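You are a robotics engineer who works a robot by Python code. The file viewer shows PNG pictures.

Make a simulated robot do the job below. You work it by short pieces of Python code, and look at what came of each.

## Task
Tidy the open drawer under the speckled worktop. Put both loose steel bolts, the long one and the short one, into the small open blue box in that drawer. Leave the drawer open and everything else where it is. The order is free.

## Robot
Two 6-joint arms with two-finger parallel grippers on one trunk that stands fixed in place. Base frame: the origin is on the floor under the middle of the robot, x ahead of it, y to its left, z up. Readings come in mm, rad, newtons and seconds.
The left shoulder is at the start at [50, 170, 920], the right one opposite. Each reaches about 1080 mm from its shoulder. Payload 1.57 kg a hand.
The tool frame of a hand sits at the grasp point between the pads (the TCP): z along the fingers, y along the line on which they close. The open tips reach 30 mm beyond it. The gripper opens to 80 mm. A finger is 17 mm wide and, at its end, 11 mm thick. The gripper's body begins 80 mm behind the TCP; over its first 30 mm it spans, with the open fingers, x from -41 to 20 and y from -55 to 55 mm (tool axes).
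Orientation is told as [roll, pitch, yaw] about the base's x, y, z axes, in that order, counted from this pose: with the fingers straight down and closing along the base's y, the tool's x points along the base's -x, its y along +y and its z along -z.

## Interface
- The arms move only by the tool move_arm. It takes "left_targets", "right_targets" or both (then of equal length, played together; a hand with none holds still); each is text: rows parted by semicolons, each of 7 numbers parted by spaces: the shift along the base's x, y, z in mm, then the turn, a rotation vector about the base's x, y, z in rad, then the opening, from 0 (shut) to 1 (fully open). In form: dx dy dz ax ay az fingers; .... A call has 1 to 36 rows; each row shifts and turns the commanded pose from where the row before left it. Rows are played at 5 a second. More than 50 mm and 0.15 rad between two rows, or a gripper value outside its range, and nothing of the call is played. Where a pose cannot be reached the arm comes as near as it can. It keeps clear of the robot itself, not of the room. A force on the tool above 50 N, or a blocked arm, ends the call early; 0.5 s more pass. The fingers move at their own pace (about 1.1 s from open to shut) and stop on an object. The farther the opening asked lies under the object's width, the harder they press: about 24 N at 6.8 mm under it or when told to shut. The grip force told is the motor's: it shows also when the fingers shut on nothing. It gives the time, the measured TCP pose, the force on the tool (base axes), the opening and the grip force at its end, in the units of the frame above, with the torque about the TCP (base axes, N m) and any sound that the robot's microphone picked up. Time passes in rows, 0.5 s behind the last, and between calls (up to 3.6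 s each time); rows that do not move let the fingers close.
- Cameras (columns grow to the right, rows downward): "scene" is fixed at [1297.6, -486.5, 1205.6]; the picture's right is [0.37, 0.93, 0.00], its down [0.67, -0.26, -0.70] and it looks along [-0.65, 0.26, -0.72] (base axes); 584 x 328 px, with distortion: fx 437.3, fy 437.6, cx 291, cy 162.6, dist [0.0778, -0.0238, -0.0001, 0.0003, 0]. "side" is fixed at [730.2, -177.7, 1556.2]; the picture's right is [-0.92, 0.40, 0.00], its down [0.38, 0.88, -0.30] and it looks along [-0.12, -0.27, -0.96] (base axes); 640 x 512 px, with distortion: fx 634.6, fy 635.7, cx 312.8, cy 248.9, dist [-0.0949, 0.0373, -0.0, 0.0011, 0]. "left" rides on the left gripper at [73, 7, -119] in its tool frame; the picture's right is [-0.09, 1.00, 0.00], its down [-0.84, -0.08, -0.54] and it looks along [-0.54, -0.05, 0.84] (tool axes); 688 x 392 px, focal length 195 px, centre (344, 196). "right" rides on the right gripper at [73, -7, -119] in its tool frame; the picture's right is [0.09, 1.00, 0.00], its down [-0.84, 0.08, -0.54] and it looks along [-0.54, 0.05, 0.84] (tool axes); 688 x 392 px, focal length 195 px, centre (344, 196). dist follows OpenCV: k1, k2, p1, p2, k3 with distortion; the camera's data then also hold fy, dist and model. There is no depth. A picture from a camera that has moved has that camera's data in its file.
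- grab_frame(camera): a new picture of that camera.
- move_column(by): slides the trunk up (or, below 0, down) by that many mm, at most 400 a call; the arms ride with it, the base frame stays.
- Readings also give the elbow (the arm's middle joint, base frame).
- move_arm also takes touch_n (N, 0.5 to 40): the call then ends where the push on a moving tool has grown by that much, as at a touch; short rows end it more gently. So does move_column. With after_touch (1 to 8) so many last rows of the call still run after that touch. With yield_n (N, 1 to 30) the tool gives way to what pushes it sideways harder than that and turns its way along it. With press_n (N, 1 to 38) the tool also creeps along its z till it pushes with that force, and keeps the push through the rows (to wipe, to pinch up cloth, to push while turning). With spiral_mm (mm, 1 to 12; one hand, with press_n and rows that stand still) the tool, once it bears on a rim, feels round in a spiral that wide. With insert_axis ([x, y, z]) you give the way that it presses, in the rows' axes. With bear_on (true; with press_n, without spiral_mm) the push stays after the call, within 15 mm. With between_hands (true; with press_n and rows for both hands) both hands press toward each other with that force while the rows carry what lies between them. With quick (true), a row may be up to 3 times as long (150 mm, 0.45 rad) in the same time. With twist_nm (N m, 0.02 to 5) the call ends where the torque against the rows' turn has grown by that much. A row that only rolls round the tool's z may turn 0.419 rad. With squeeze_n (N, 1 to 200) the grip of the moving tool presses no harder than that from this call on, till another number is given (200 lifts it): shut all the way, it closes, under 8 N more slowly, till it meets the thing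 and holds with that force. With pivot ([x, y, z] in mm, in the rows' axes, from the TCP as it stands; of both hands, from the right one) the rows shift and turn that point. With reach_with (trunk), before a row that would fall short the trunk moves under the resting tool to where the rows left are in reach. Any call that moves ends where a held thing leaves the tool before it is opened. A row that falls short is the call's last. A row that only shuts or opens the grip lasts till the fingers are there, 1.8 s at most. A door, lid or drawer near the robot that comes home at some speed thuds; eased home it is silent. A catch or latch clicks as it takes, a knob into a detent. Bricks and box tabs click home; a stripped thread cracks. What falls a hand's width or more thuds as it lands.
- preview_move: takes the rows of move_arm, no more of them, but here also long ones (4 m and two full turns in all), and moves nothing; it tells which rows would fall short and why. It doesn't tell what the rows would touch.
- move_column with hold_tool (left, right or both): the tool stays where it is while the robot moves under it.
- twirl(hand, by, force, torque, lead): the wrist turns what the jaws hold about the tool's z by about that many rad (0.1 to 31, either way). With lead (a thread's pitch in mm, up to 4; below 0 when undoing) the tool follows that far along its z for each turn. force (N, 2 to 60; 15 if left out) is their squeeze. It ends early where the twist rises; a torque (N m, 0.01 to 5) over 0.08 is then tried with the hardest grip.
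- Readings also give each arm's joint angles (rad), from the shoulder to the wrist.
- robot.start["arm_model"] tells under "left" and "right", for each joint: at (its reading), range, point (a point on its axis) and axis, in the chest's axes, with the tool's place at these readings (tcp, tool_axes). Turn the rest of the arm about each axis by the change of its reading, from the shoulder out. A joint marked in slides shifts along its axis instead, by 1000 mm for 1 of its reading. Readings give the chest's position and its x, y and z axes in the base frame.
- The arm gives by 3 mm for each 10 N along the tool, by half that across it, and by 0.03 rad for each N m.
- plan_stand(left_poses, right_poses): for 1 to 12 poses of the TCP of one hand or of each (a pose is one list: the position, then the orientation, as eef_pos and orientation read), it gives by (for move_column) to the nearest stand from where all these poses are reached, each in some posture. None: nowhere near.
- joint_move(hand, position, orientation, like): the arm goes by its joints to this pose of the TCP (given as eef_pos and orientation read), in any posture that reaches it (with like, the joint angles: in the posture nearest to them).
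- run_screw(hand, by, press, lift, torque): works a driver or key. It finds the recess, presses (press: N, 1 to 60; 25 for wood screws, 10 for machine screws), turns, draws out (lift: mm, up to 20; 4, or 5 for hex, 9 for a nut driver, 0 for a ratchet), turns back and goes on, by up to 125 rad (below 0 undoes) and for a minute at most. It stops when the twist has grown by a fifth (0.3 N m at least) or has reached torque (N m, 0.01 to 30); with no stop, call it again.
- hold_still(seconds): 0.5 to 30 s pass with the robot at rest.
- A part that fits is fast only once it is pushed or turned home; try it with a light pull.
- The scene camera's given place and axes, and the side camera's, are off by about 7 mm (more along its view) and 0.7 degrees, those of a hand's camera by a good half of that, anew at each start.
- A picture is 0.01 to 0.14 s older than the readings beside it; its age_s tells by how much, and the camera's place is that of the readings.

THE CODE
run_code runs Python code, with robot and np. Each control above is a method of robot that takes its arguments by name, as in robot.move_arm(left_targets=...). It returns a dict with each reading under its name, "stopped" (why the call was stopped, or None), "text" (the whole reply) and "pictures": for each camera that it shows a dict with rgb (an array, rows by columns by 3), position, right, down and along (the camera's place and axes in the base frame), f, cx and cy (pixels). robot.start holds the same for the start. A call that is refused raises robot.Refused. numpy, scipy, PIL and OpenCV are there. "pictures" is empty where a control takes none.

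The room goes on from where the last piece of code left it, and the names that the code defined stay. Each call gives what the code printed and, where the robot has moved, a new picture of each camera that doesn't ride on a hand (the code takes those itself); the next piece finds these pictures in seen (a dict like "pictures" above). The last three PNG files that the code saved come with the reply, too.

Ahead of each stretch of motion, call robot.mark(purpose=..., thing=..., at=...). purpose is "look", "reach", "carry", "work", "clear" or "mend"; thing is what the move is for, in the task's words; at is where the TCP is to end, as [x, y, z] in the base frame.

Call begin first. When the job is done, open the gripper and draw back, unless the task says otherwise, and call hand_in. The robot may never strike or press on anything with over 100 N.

Request:
begin()

```text
The code runs in /workdir/runs/start0.
time_s: 0.0
left_eef_pos: [794.1, 168.6, 699.0]
left_orientation: [-0.002, 0.001, 0.0]
left_wrist_force: [-0.8, 0.1, -0.2]
left_torque: [0.01, -0.03, 0.01]
left_grip_width: 80.0
left_grasp_force: 0.0
left_joint angles: [0.0, 0.0, 0.159, 0.185, 0.0, -1.571, 0.0]
left_elbow: [691.2, 171.1, 919.9]
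right_eef_pos: [449.5, -526.8, 699.7]
right_orientation: [-0.002, 0.0, -0.001]
right_wrist_force: [-0.7, 0.5, 0.2]
right_torque: [0.02, 0.04, -0.03]
right_grip_width: 80.4
right_grasp_force: 0.0
right_joint angles: [0.728, 0.0, 0.098, 0.037, -0.002, -1.571, -0.728]
right_elbow: [373.4, -461.0, 921.6]
trunk travel left (down, up): [-425.0, 545.0]
chest position: [-0.7, 0.5, 919.0]
chest axes: [[1.0, -0.0002, -0.0005], [0.0002, 1.0, 0.0005], [0.0005, -0.0005, 1.0]]
at 0 s; pictures: scene, side
```

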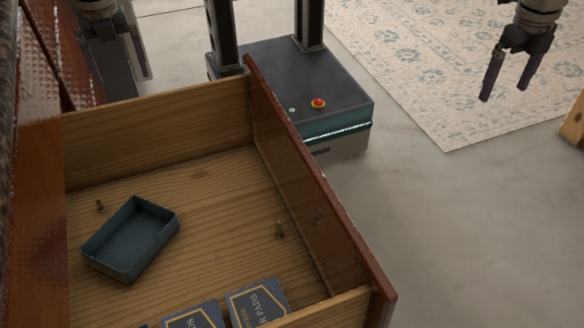

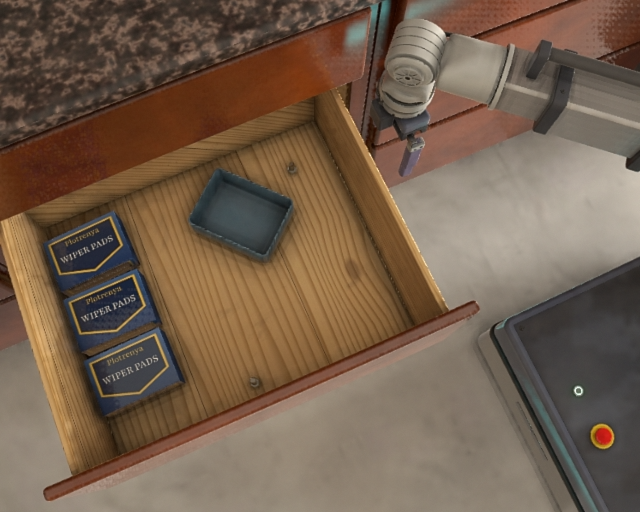

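```python
from PIL import Image
import cv2
print(robot.start.keys())
for k,v in robot.start['pictures'].items():
    print(k,{a:b for a,b in v.items() if a!='rgb'})
print(robot.start['arm_model'])
P=robot.start['pictures']
Image.fromarray(P['scene']['rgb']).resize((1752,984),Image.LANCZOS).save('s1.png')
Image.fromarray(P['side']['rgb']).resize((1600,1280),Image.LANCZOS).save('s2.png')
r=robot.grab_frame(camera='right')
print(r.keys()); print(r['text'])
Image.fromarray(r['pictures']['right']['rgb']).resize((1376,784),Image.LANCZOS).save('s3.png')
```

```text
dict_keys(['stopped', 'text', 'time_s', 'left_eef_pos', 'left_orientation', 'left_wrist_force', 'left_torque', 'left_grip_width', 'left_grasp_force', 'left_joint angles', 'left_elbow', 'right_eef_pos', 'right_orientation', 'right_wrist_force', 'right_torque', 'right_grip_width', 'right_grasp_force', 'right_joint angles', 'right_elbow', 'trunk travel left (down, up)', 'chest position', 'chest axes', 'pictures', 'arm_model'])
scene {'position': array([1297.6, -486.5, 1205.6]), 'right': array([0.3659, 0.9306, 0.    ]), 'down': array([ 0.6665, -0.2621, -0.6979]), 'along': array([-0.6495,  0.2554, -0.7162]), 'f': 437.3, 'cx': 291.0, 'cy': 162.6, 'fy': 437.6, 'dist': array([ 0.0778, -0.0238, -0.0001,  0.0003,  0.    ]), 'model': 'radial', 'age_s': 0.041}
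right {'position': array([ 377.8, -532.3,  819.3]), 'right': array([-0.0912,  0.9958, -0.0022]), 'down': array([0.8372, 0.0778, 0.5413]), 'along': array([ 0.5392,  0.0475, -0.8408]), 'f': 194.6, 'cx': 344.0, 'cy': 196.0, 'age_s': 0.028}
left {'position': array([719.5, 176.3, 819.3]), 'right': array([9.150e-02, 9.958e-01, 3.000e-04]), 'down': array([ 0.8373, -0.0772,  0.5413]), 'along': array([ 0.539 , -0.0493, -0.8408]), 'f': 194.6, 'cx': 344.0, 'cy': 196.0, 'age_s': 0.023}
side {'position': array([ 730.2, -177.7, 1556.2]), 'right': array([-0.9162,  0.4007,  0.    ]), 'down': array([ 0.3828,  0.8754, -0.2951]), 'along': array([-0.1182, -0.2704, -0.9555]), 'f': 634.6, 'cx': 312.8, 'cy': 248.9, 'fy': 635.7, 'dist': array([-0.0949,  0.0373, -0.    ,  0.0011,  0.    ]), 'model': 'radial', 'age_s': 0.092}
{'left': {'at': [0.0, 0.0, 0.15813, 0.18431, 0.0, -1.5708, 0.0], 'range': [[-1.8675, 1.8675], [0.0, 0.0], [0.0, 0.24435], [0.0, 0.24435], [-2.86234, 2.86234], [-2.00713, 2.00713], [-3.00197, 3.00197]], 'point': [[49.6, 170.4, -109.4], [49.5, 170.5, 0.6], [487.7, 170.5, 0.8], [692.1, 170.5, 0.9], [692.1, 170.5, 0.9], [792.1, 170.5, 1.0], [792.1, 170.4, -64.0]], 'axis': [[-0.0005, 0.0005, 1.0], [0.0, 0.0, 0.0], [1.0, 0.0, 0.0005], [1.0, 0.0, 0.0005], [-1.0, 0.0, -0.0005], [0.0, -1.0, 0.0005], [-0.0004, 0.0005, 1.0]], 'slides': [False, False, True, True, False, False, False], 'tcp': [792.2, 170.4, -219.0], 'tool_axes': [[-1.0, 0.0, -0.0004], [0.0, 1.0, -0.0005], [0.0004, -0.0005, -1.0]]}, 'right': {'at': [0.72798, 0.0, 0.09756, 0.03718, -0.00157, -1.56992, -0.72763], 'range': [[-1.8675, 1.8675], [0.0, 0.0], [0.0, 0.24435], [0.0, 0.24435], [-2.86234, 2.86234], [-2.00713, 2.00713], [-3.00197, 3.00197]], 'point': [[49.6, -169.6, -109.2], [49.5, -169.5, 0.8], [331.4, -420.8, 1.1],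 [374.1, -458.8, 1.1], [374.1, -458.8, 1.1], [448.8, -525.4, 1.2], [448.8, -525.5, -63.8]], 'axis': [[0.0005, -0.0005, -1.0], [0.0, 0.0, 0.0], [0.7465, -0.6653, 0.0007], [0.7465, -0.6653, 0.0007], [0.7465, -0.6653, 0.0007], [-0.6653, -0.7465, 0.0015], [0.0001, -0.0022, -1.0]], 'slides': [False, False, True, True, False, False, False], 'tcp': [448.8, -525.8, -218.8], 'tool_axes': [[-1.0, 0.0004, -0.0001], [0.0004, 1.0, -0.0022], [0.0001, -0.0022, -1.0]]}}
dict_keys(['stopped', 'text', 'taken', 'pictures'])
taken
at 0 s; pictures: s1.png, s2.png, s3.png
```

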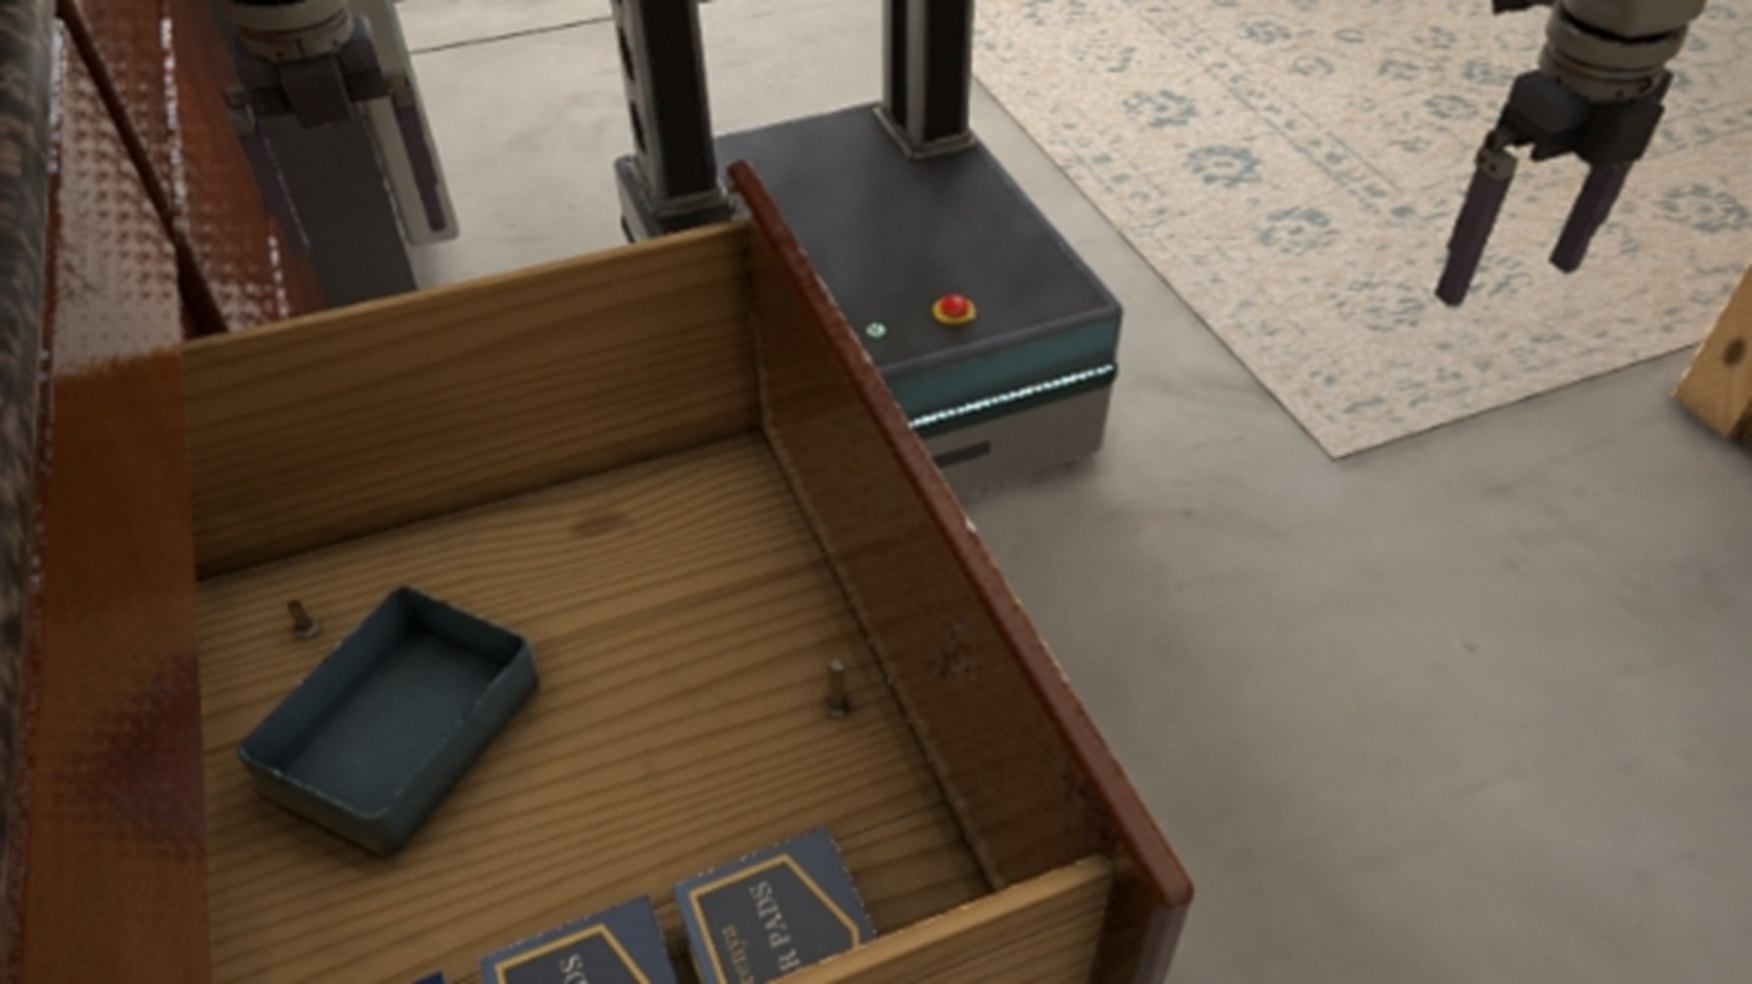

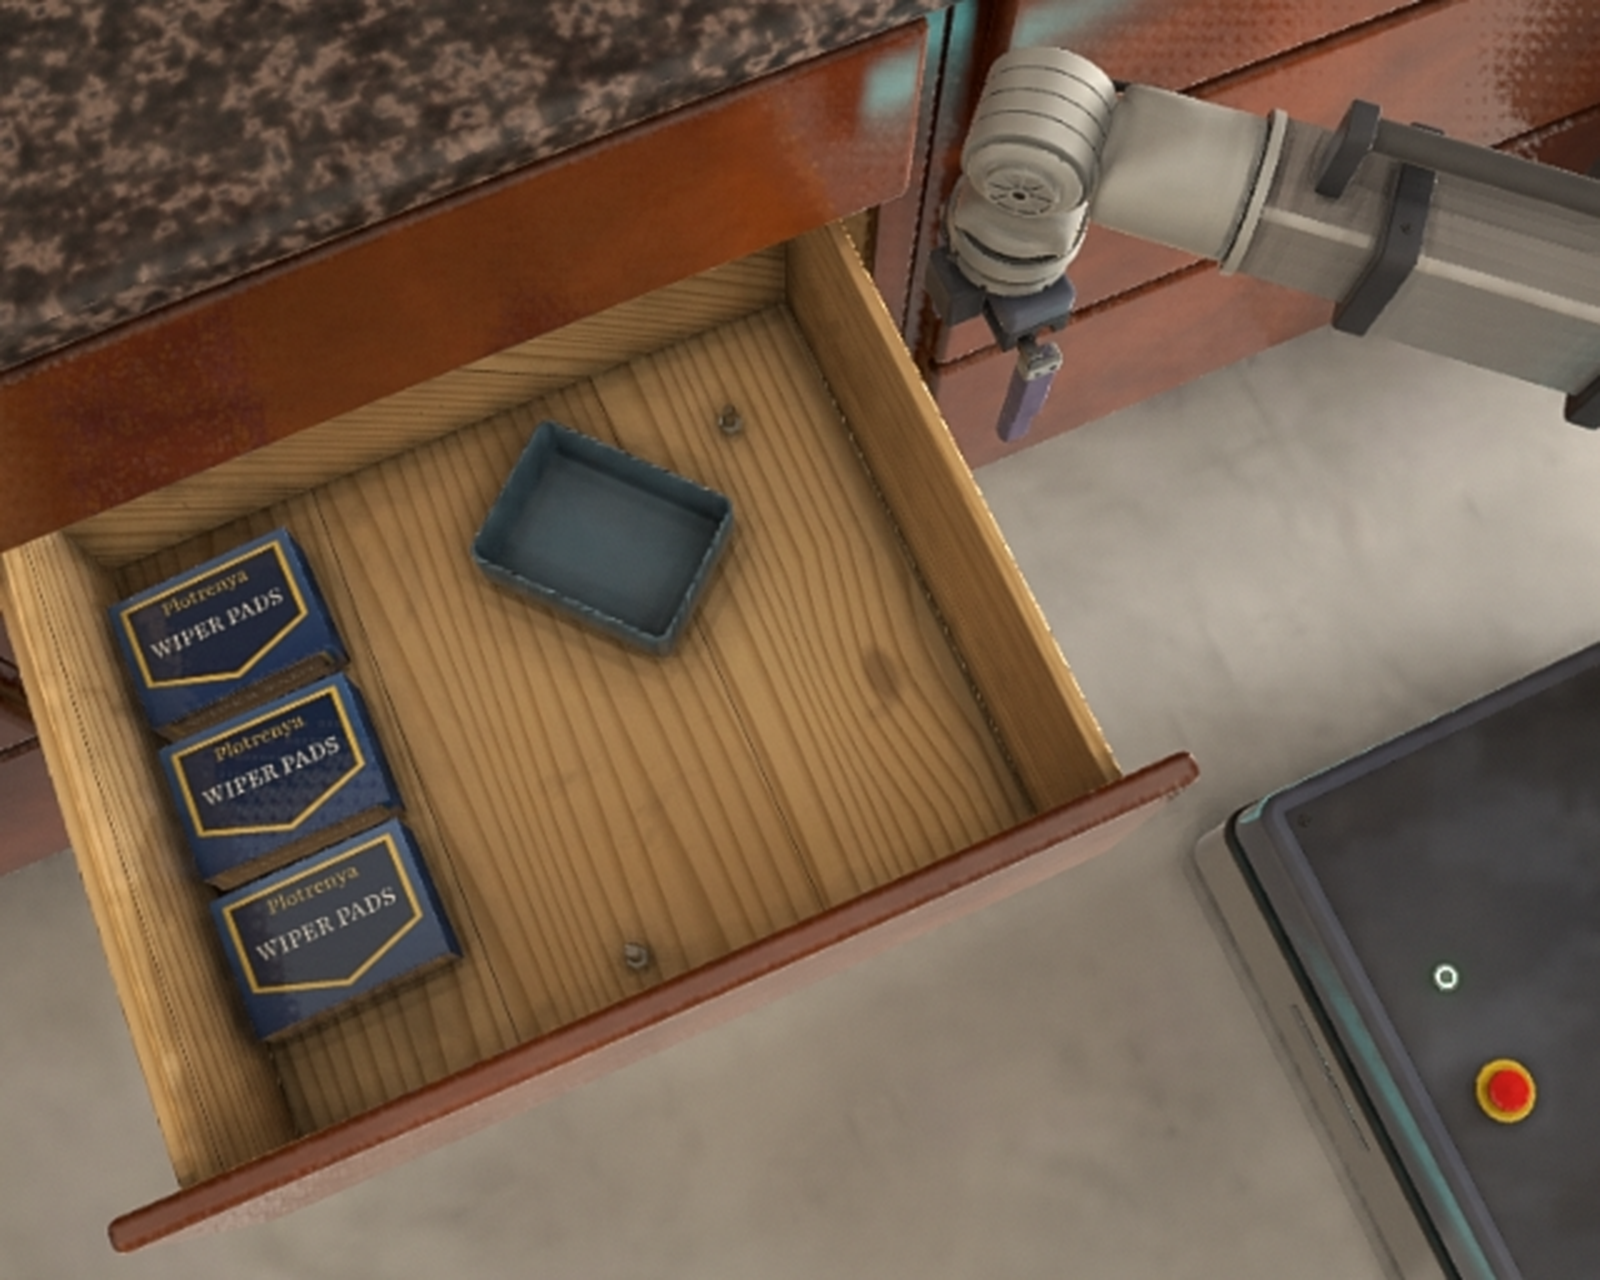

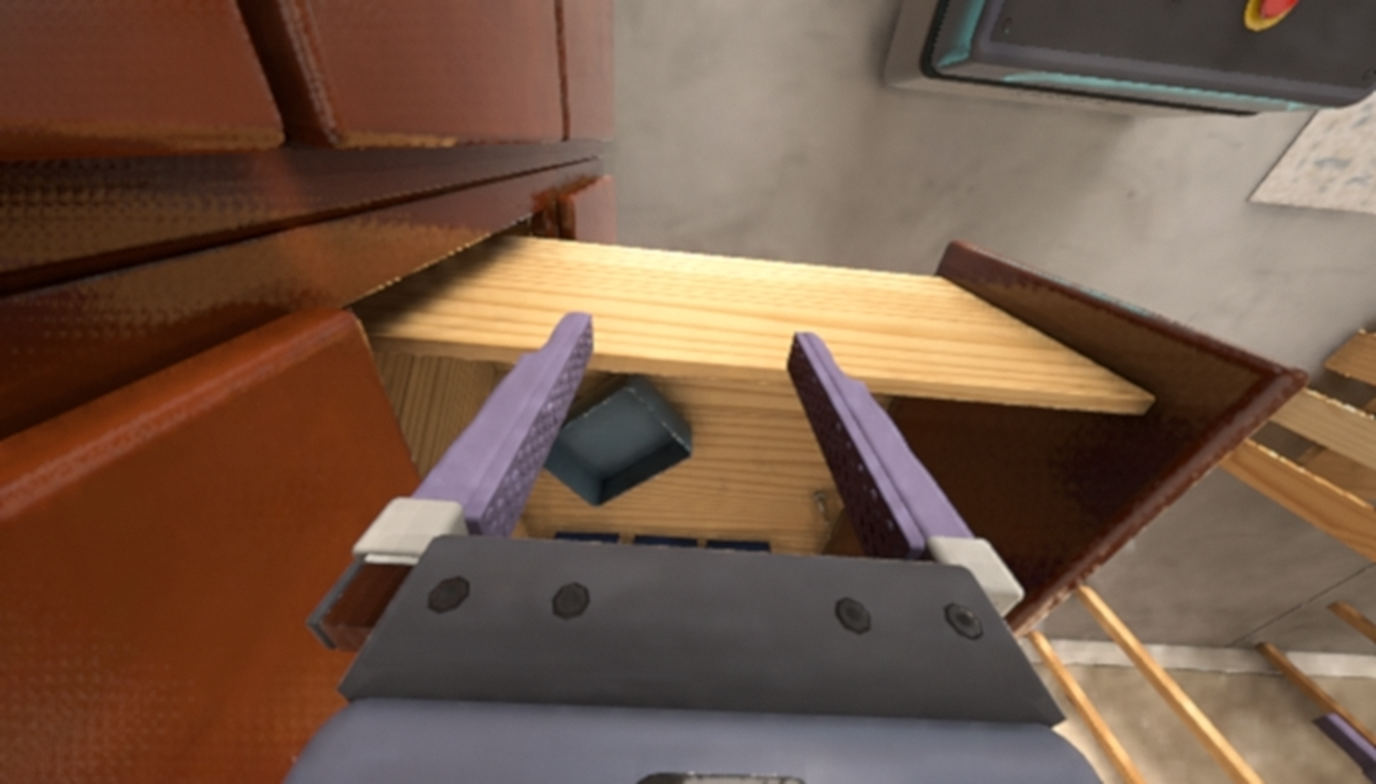

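```python
def ray(c,u,v):
    K=np.array([[c['f'],0,c['cx']],[0,c.get('fy',c['f']),c['cy']],[0,0,1.]])
    d=np.array(c.get('dist',np.zeros(5)),float)
    p=cv2.undistortPoints(np.array([[[u,v]]],float),K,d)[0,0]
    r=p[0]*np.array(c['right'])+p[1]*np.array(c['down'])+np.array(c['along'])
    return np.array(c['position'],float),r/np.linalg.norm(r)
def proj(c,X):
    K=np.array([[c['f'],0,c['cx']],[0,c.get('fy',c['f']),c['cy']],[0,0,1.]])
    d=np.array(c.get('dist',np.zeros(5)),float)
    R=np.array([c['right'],c['down'],c['along']],float)
    q=(np.atleast_2d(X)-np.array(c['position']))@R.T
    return cv2.projectPoints(q.astype(float),np.zeros(3),np.zeros(3),K,d)[0][:,0]
def tri(*rays):
    A=np.zeros((3,3));b=np.zeros(3)
    for o,d in rays:
        M=np.eye(3)-np.outer(d,d);A+=M;b+=M@o
    X=np.linalg.solve(A,b)
    return X,[np.linalg.norm(np.cross(X-o,d)) for o,d in rays]
def onz(c,u,v,z):
    o,d=ray(c,u,v);return o+d*(z-o[2])/d[2]
def crop(c,box,s,name,grid=None):
    im=Image.fromarray(c['rgb']).crop(box).resize(((box[2]-box[0])*s,(box[3]-box[1])*s),Image.BICUBIC)
    im.save(name);return im
sc,sd=P['scene'],P['side']
pts={'short head':((305,629),(730,422)),'long head':((838,709),(638,958)),
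'short tip':((296,604),(731,412)),'long tip':((836,664),(631,951)),
'box c1':((403,587),(733,503)),'box c2':((528,640),(667,645)),'box c3':((381,822),(472,547)),'box c4':((238,750),(545,421)),
'front top near':((738,163),(1190,760)),'front top far':((1185,888),(115,1232)),
'side wall top near-front':((745,222),(1118,775)),'floor near-front':((765,430),(1035,815)),
}
for k,(a,b) in pts.items():
    X,e=tri(ray(sc,(a[0]+.5)/3-.5,(a[1]+.5)/3-.5),ray(sd,(b[0]+.5)/2.5-.5,(b[1]+.5)/2.5-.5))
    print(k,X.round(1),np.round(e,1))
a=crop(sc,(80,185,120,225),12,'t.png');b=crop(sc,(260,208,300,248),12,'t.png');c=crop(sd,(272,148,312,188),12,'t.png');d=crop(sd,(235,362,275,402),12,'t.png')
W=Image.new('RGB',(960,960));W.paste(a,(0,0));W.paste(b,(480,0));W.paste(c,(0,480));W.paste(d,(480,480));W.save('t.png')
Image.fromarray(P['left']['rgb']).resize((1376,784),Image.LANCZOS).save('s3.png')
```

```text
short head [ 563.3 -660.5  420.8] [4.9 4.9]
long head [ 782.8 -312.5  423.5] [0.7 0.7]
short tip [ 563.  -657.5  448.2] [3.7 3.7]
long tip [ 782.8 -312.5  476.6] [0.4 0.4]
box c1 [ 593.3 -581.3  467.3] [3.7 3.7]
box c2 [ 678.  -503.7  468.4] [0. 0.]
box c3 [ 782.7 -621.7  469.5] [7.5 7.5]
box c4 [ 696.7 -696.8  469.8] [4.2 4.2]
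front top near [ 435.3 -260.5  655.3] [0.9 0.9]
front top far [1086.9 -258.7  669.3] [0.9 0.9]
side wall top near-front [ 471.1 -270.5  627.7] [2.9 2.9]
floor near-front [ 487.9 -281.3  430.8] [11.4 11.4]
at 0 s; pictures: t.png, s3.png
```

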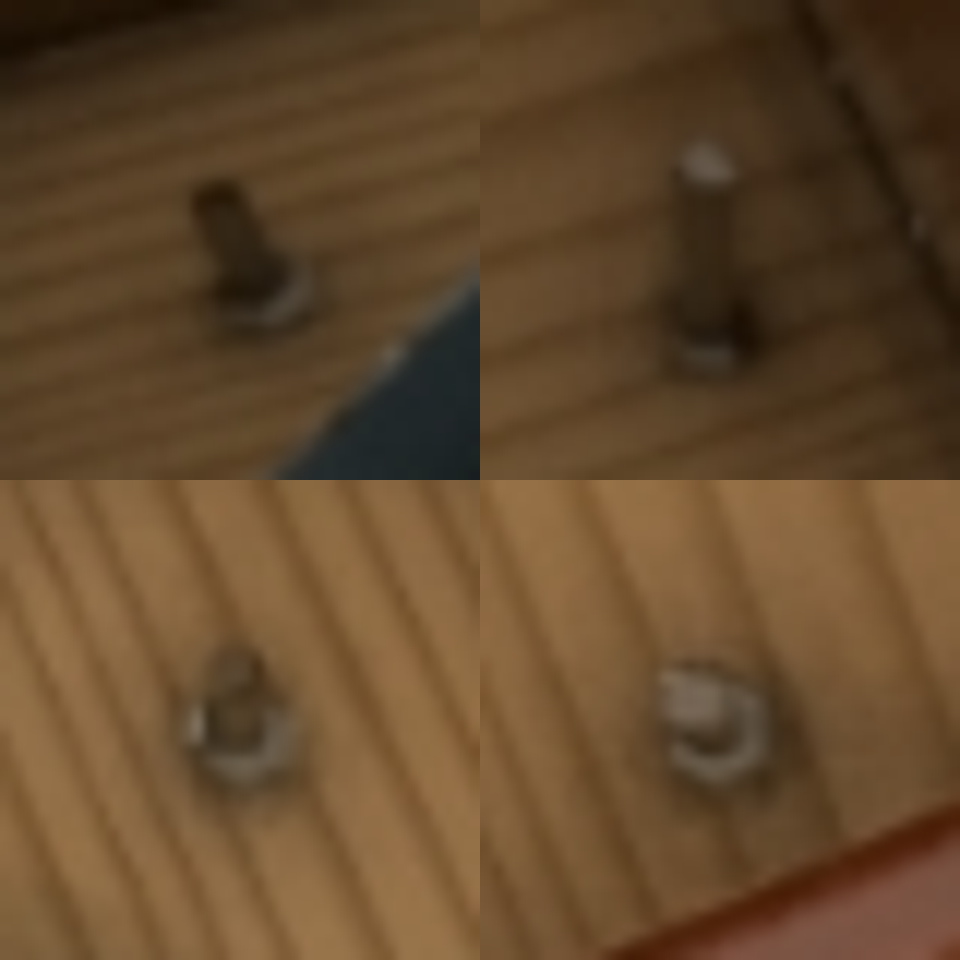

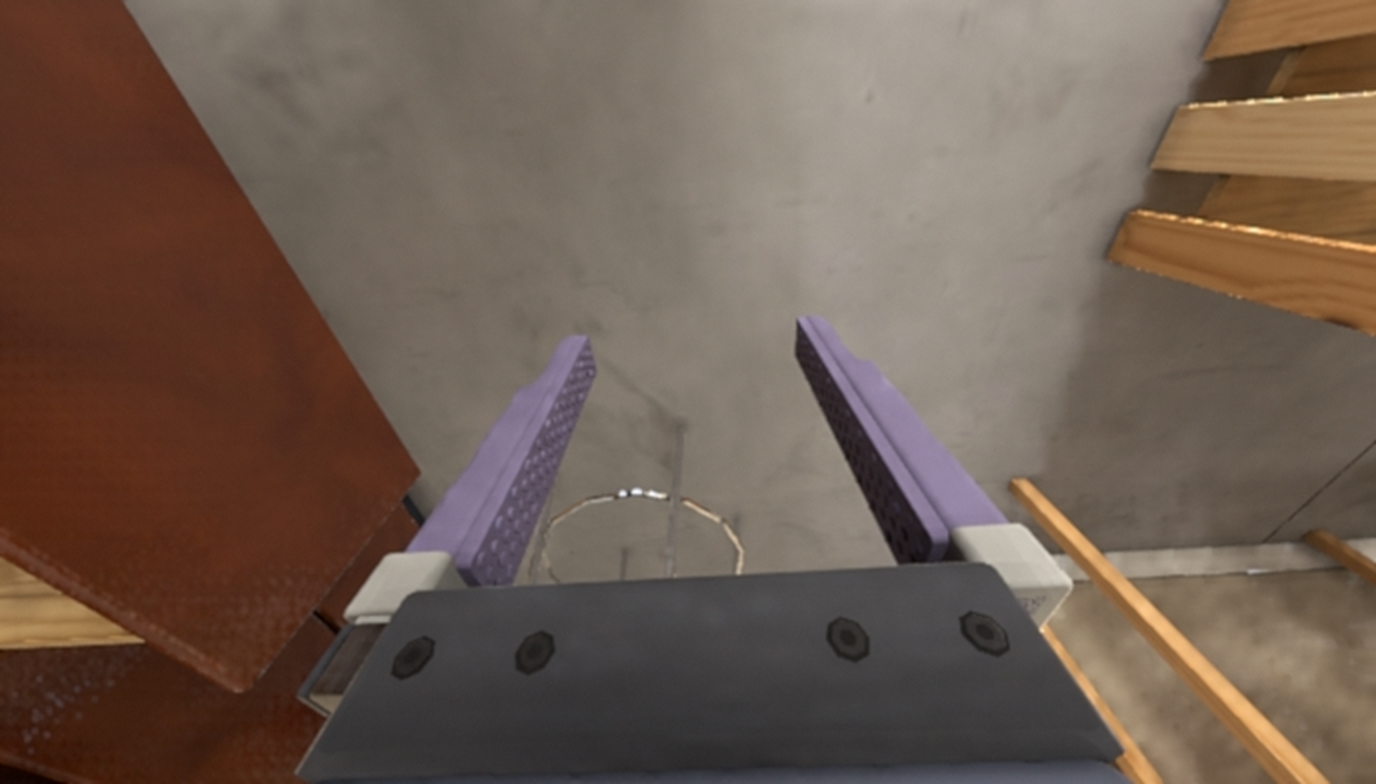

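```python
from PIL import ImageDraw
def gcrop(c,box,s,name,step=10,gain=1.0,marks=None):
    rgb=np.clip(255*(c['rgb']/255.)**(1/gain),0,255).astype(np.uint8)
    im=Image.fromarray(rgb).crop(box).resize(((box[2]-box[0])*s,(box[3]-box[1])*s),Image.BICUBIC)
    d=ImageDraw.Draw(im)
    for u in range((box[0]//step+1)*step,box[2],step):
        x=(u-box[0]+.5)*s; d.line([(x,0),(x,8)],fill=(255,255,0)); d.text((x+2,8),str(u),fill=(255,255,0))
        for v in range((box[1]//step+1)*step,box[3],step):
            y=(v-box[1]+.5)*s; d.point([(x,y),(x+1,y),(x,y+1),(x+1,y+1)],fill=(0,255,255))
    for v in range((box[1]//step+1)*step,box[3],step):
        y=(v-box[1]+.5)*s; d.line([(0,y),(8,y)],fill=(255,255,0)); d.text((10,y-5),str(v),fill=(255,255,0))
    if marks is not None:
        for (u,v) in marks:
            x=(u-box[0]+.5)*s;y=(v-box[1]+.5)*s
            d.ellipse([x-3,y-3,x+3,y+3],outline=(255,0,0))
    if name: im.save(name)
    return im
gcrop(sd,(300,0,640,220),5,'a.png',gain=1.3)
gcrop(sc,(0,0,280,200),6,'b.png',gain=1.5)
gcrop(sc,(440,0,584,130),8,'c.png',gain=1.5)
```

```text
at 0 s; pictures: a.png, b.png, c.png
```

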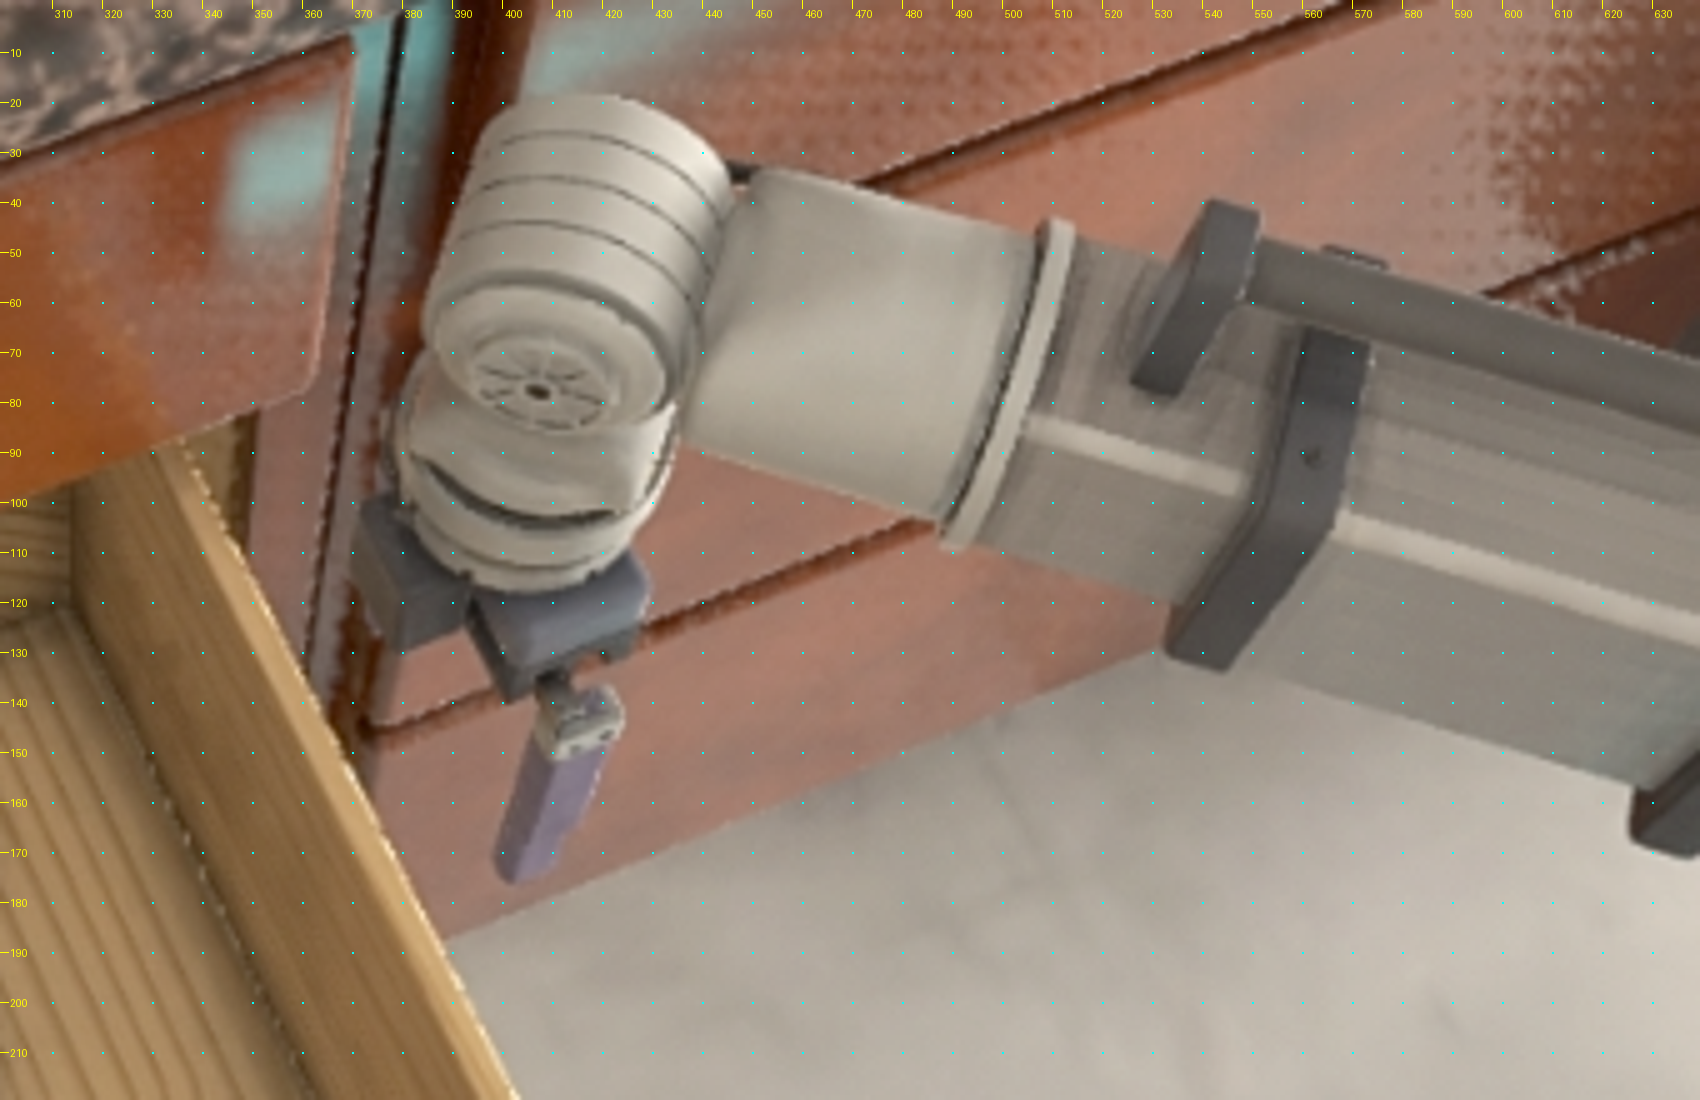

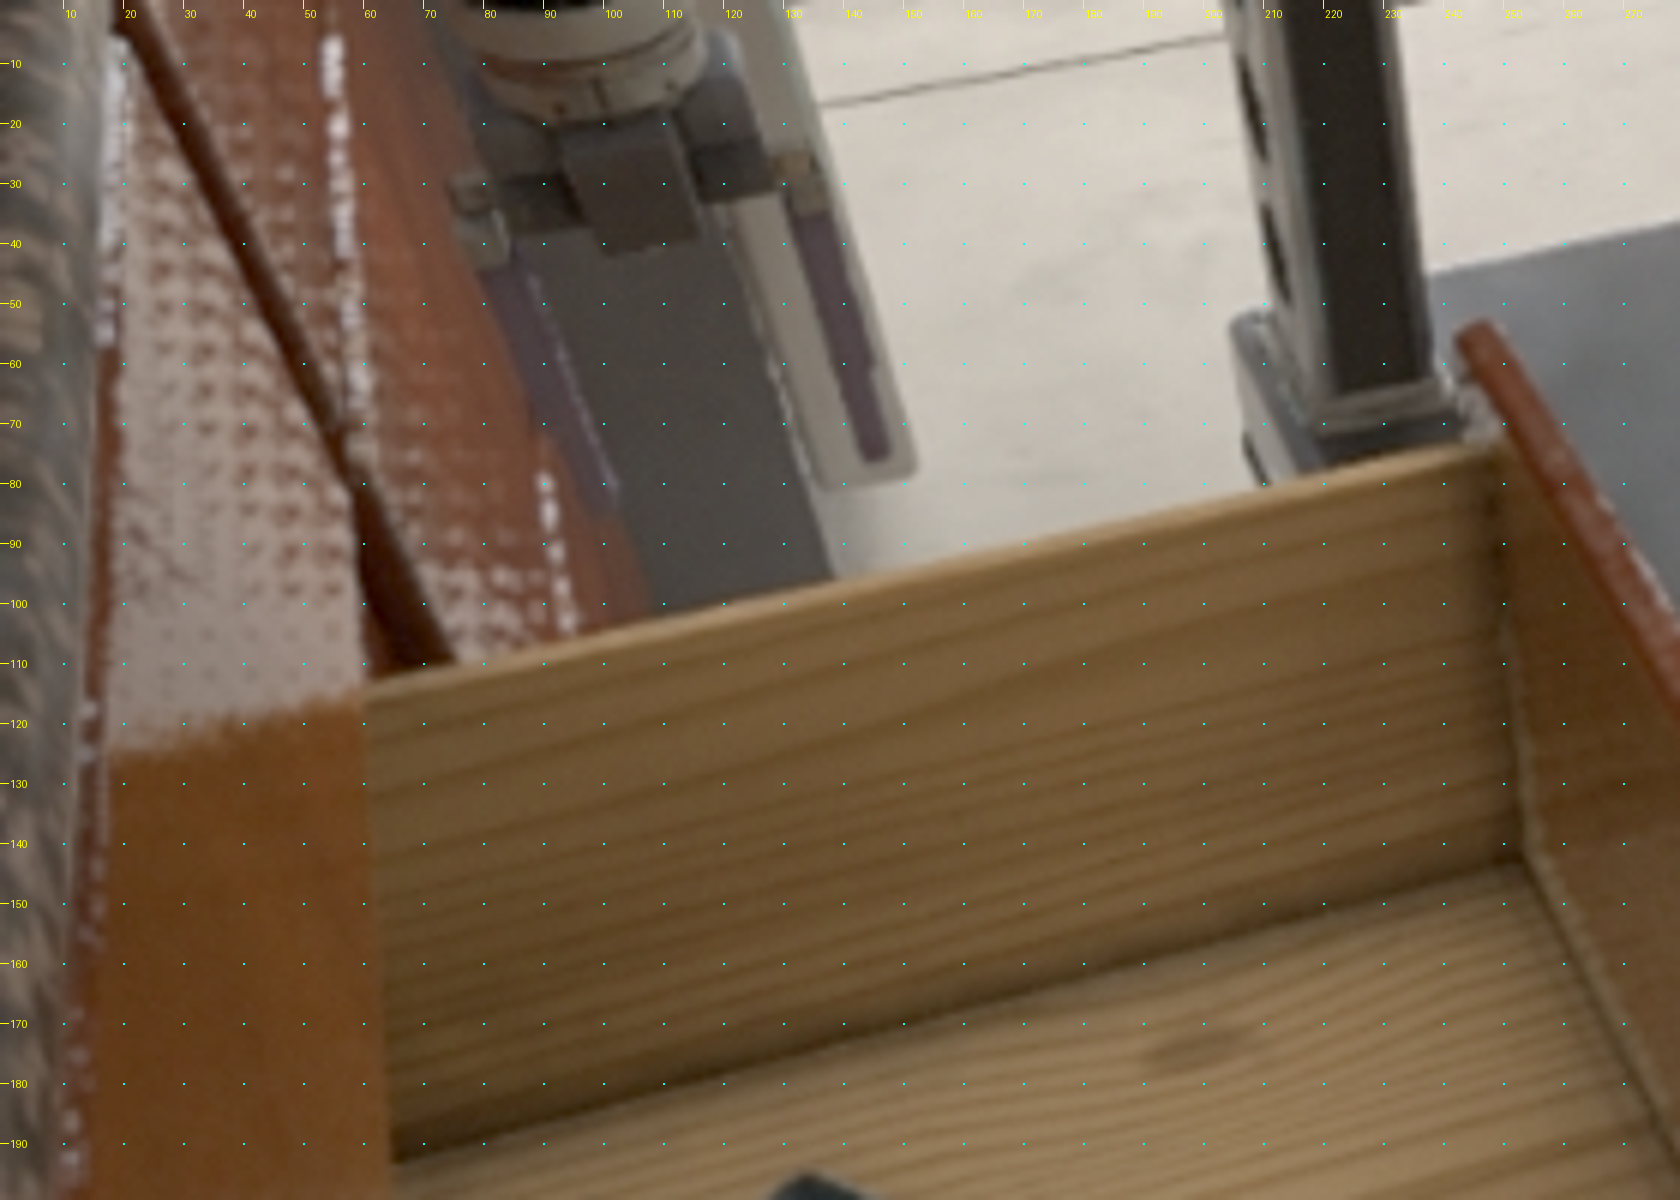

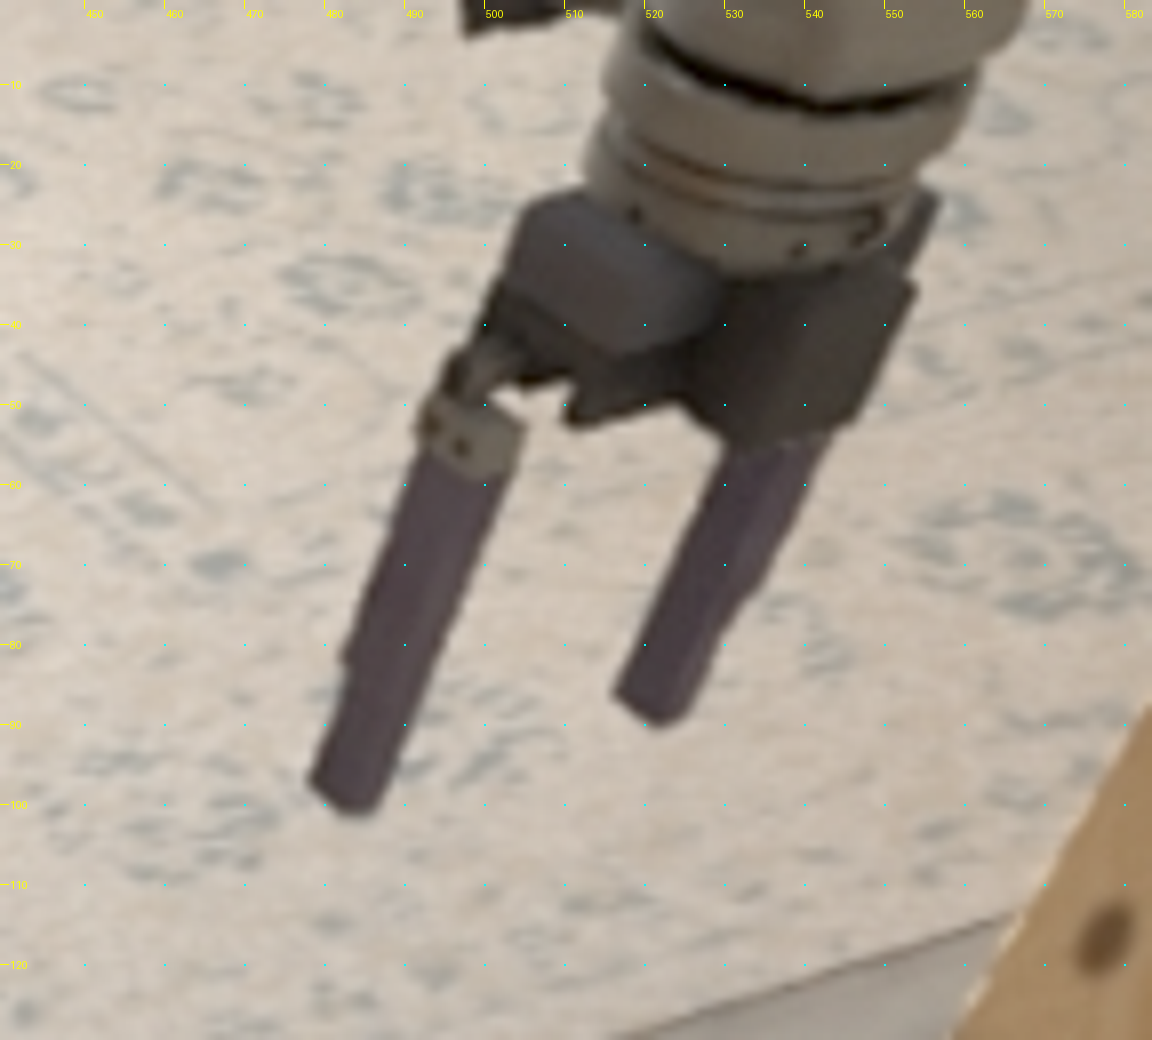

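```python
S=robot.start
R_=np.array(S['right_eef_pos']);L_=np.array(S['left_eef_pos'])
def tips(T):
    return np.array([T+[sx*8.5,sy*yy,-30] for sy in(-1,1) for yy in (40,51) for sx in (-1,1)])
print(proj(sc,tips(R_)).round(1));print(proj(sc,tips(L_)).round(1));print(proj(sd,tips(R_)).round(1))
rc=P['right']
print(proj(rc,tips(R_)).round(1))
gcrop(rc,(150,90,680,330),3,'a.png',step=20,gain=1.5,marks=proj(rc,tips(R_)))
gcrop(sc,(60,170,420,328),5,'b.png',gain=1.6)
gcrop(sd,(170,70,490,400),5,'c.png',gain=1.3,marks=proj(sd,tips(R_)))
```

```text
[[103.6  77.6]
 [104.4  82.2]
 [ 98.   78.7]
 [ 98.7  83.3]
 [143.4  69.9]
 [144.7  74.3]
 [148.7  68.9]
 [150.1  73.2]]
[[486.8  97.5]
 [492.6 102.5]
 [482.1  98.8]
 [487.8 103.8]
 [520.4  88.2]
 [526.6  92.9]
 [525.   86.9]
 [531.2  91.7]]
[[382.7 127.2]
 [372.9 131. ]
 [379.6 121.4]
 [369.8 125.3]
 [405.3 170.3]
 [395.3 174.4]
 [408.5 176.4]
 [398.5 180.5]]
[[295.1 158.2]
 [295.9 176.8]
 [281.4 157. ]
 [283.  175.7]
 [391.9 166.5]
 [387.6 184.3]
 [404.9 167.7]
 [399.8 185.3]]
at 0 s; pictures: a.png, b.png, c.png
```

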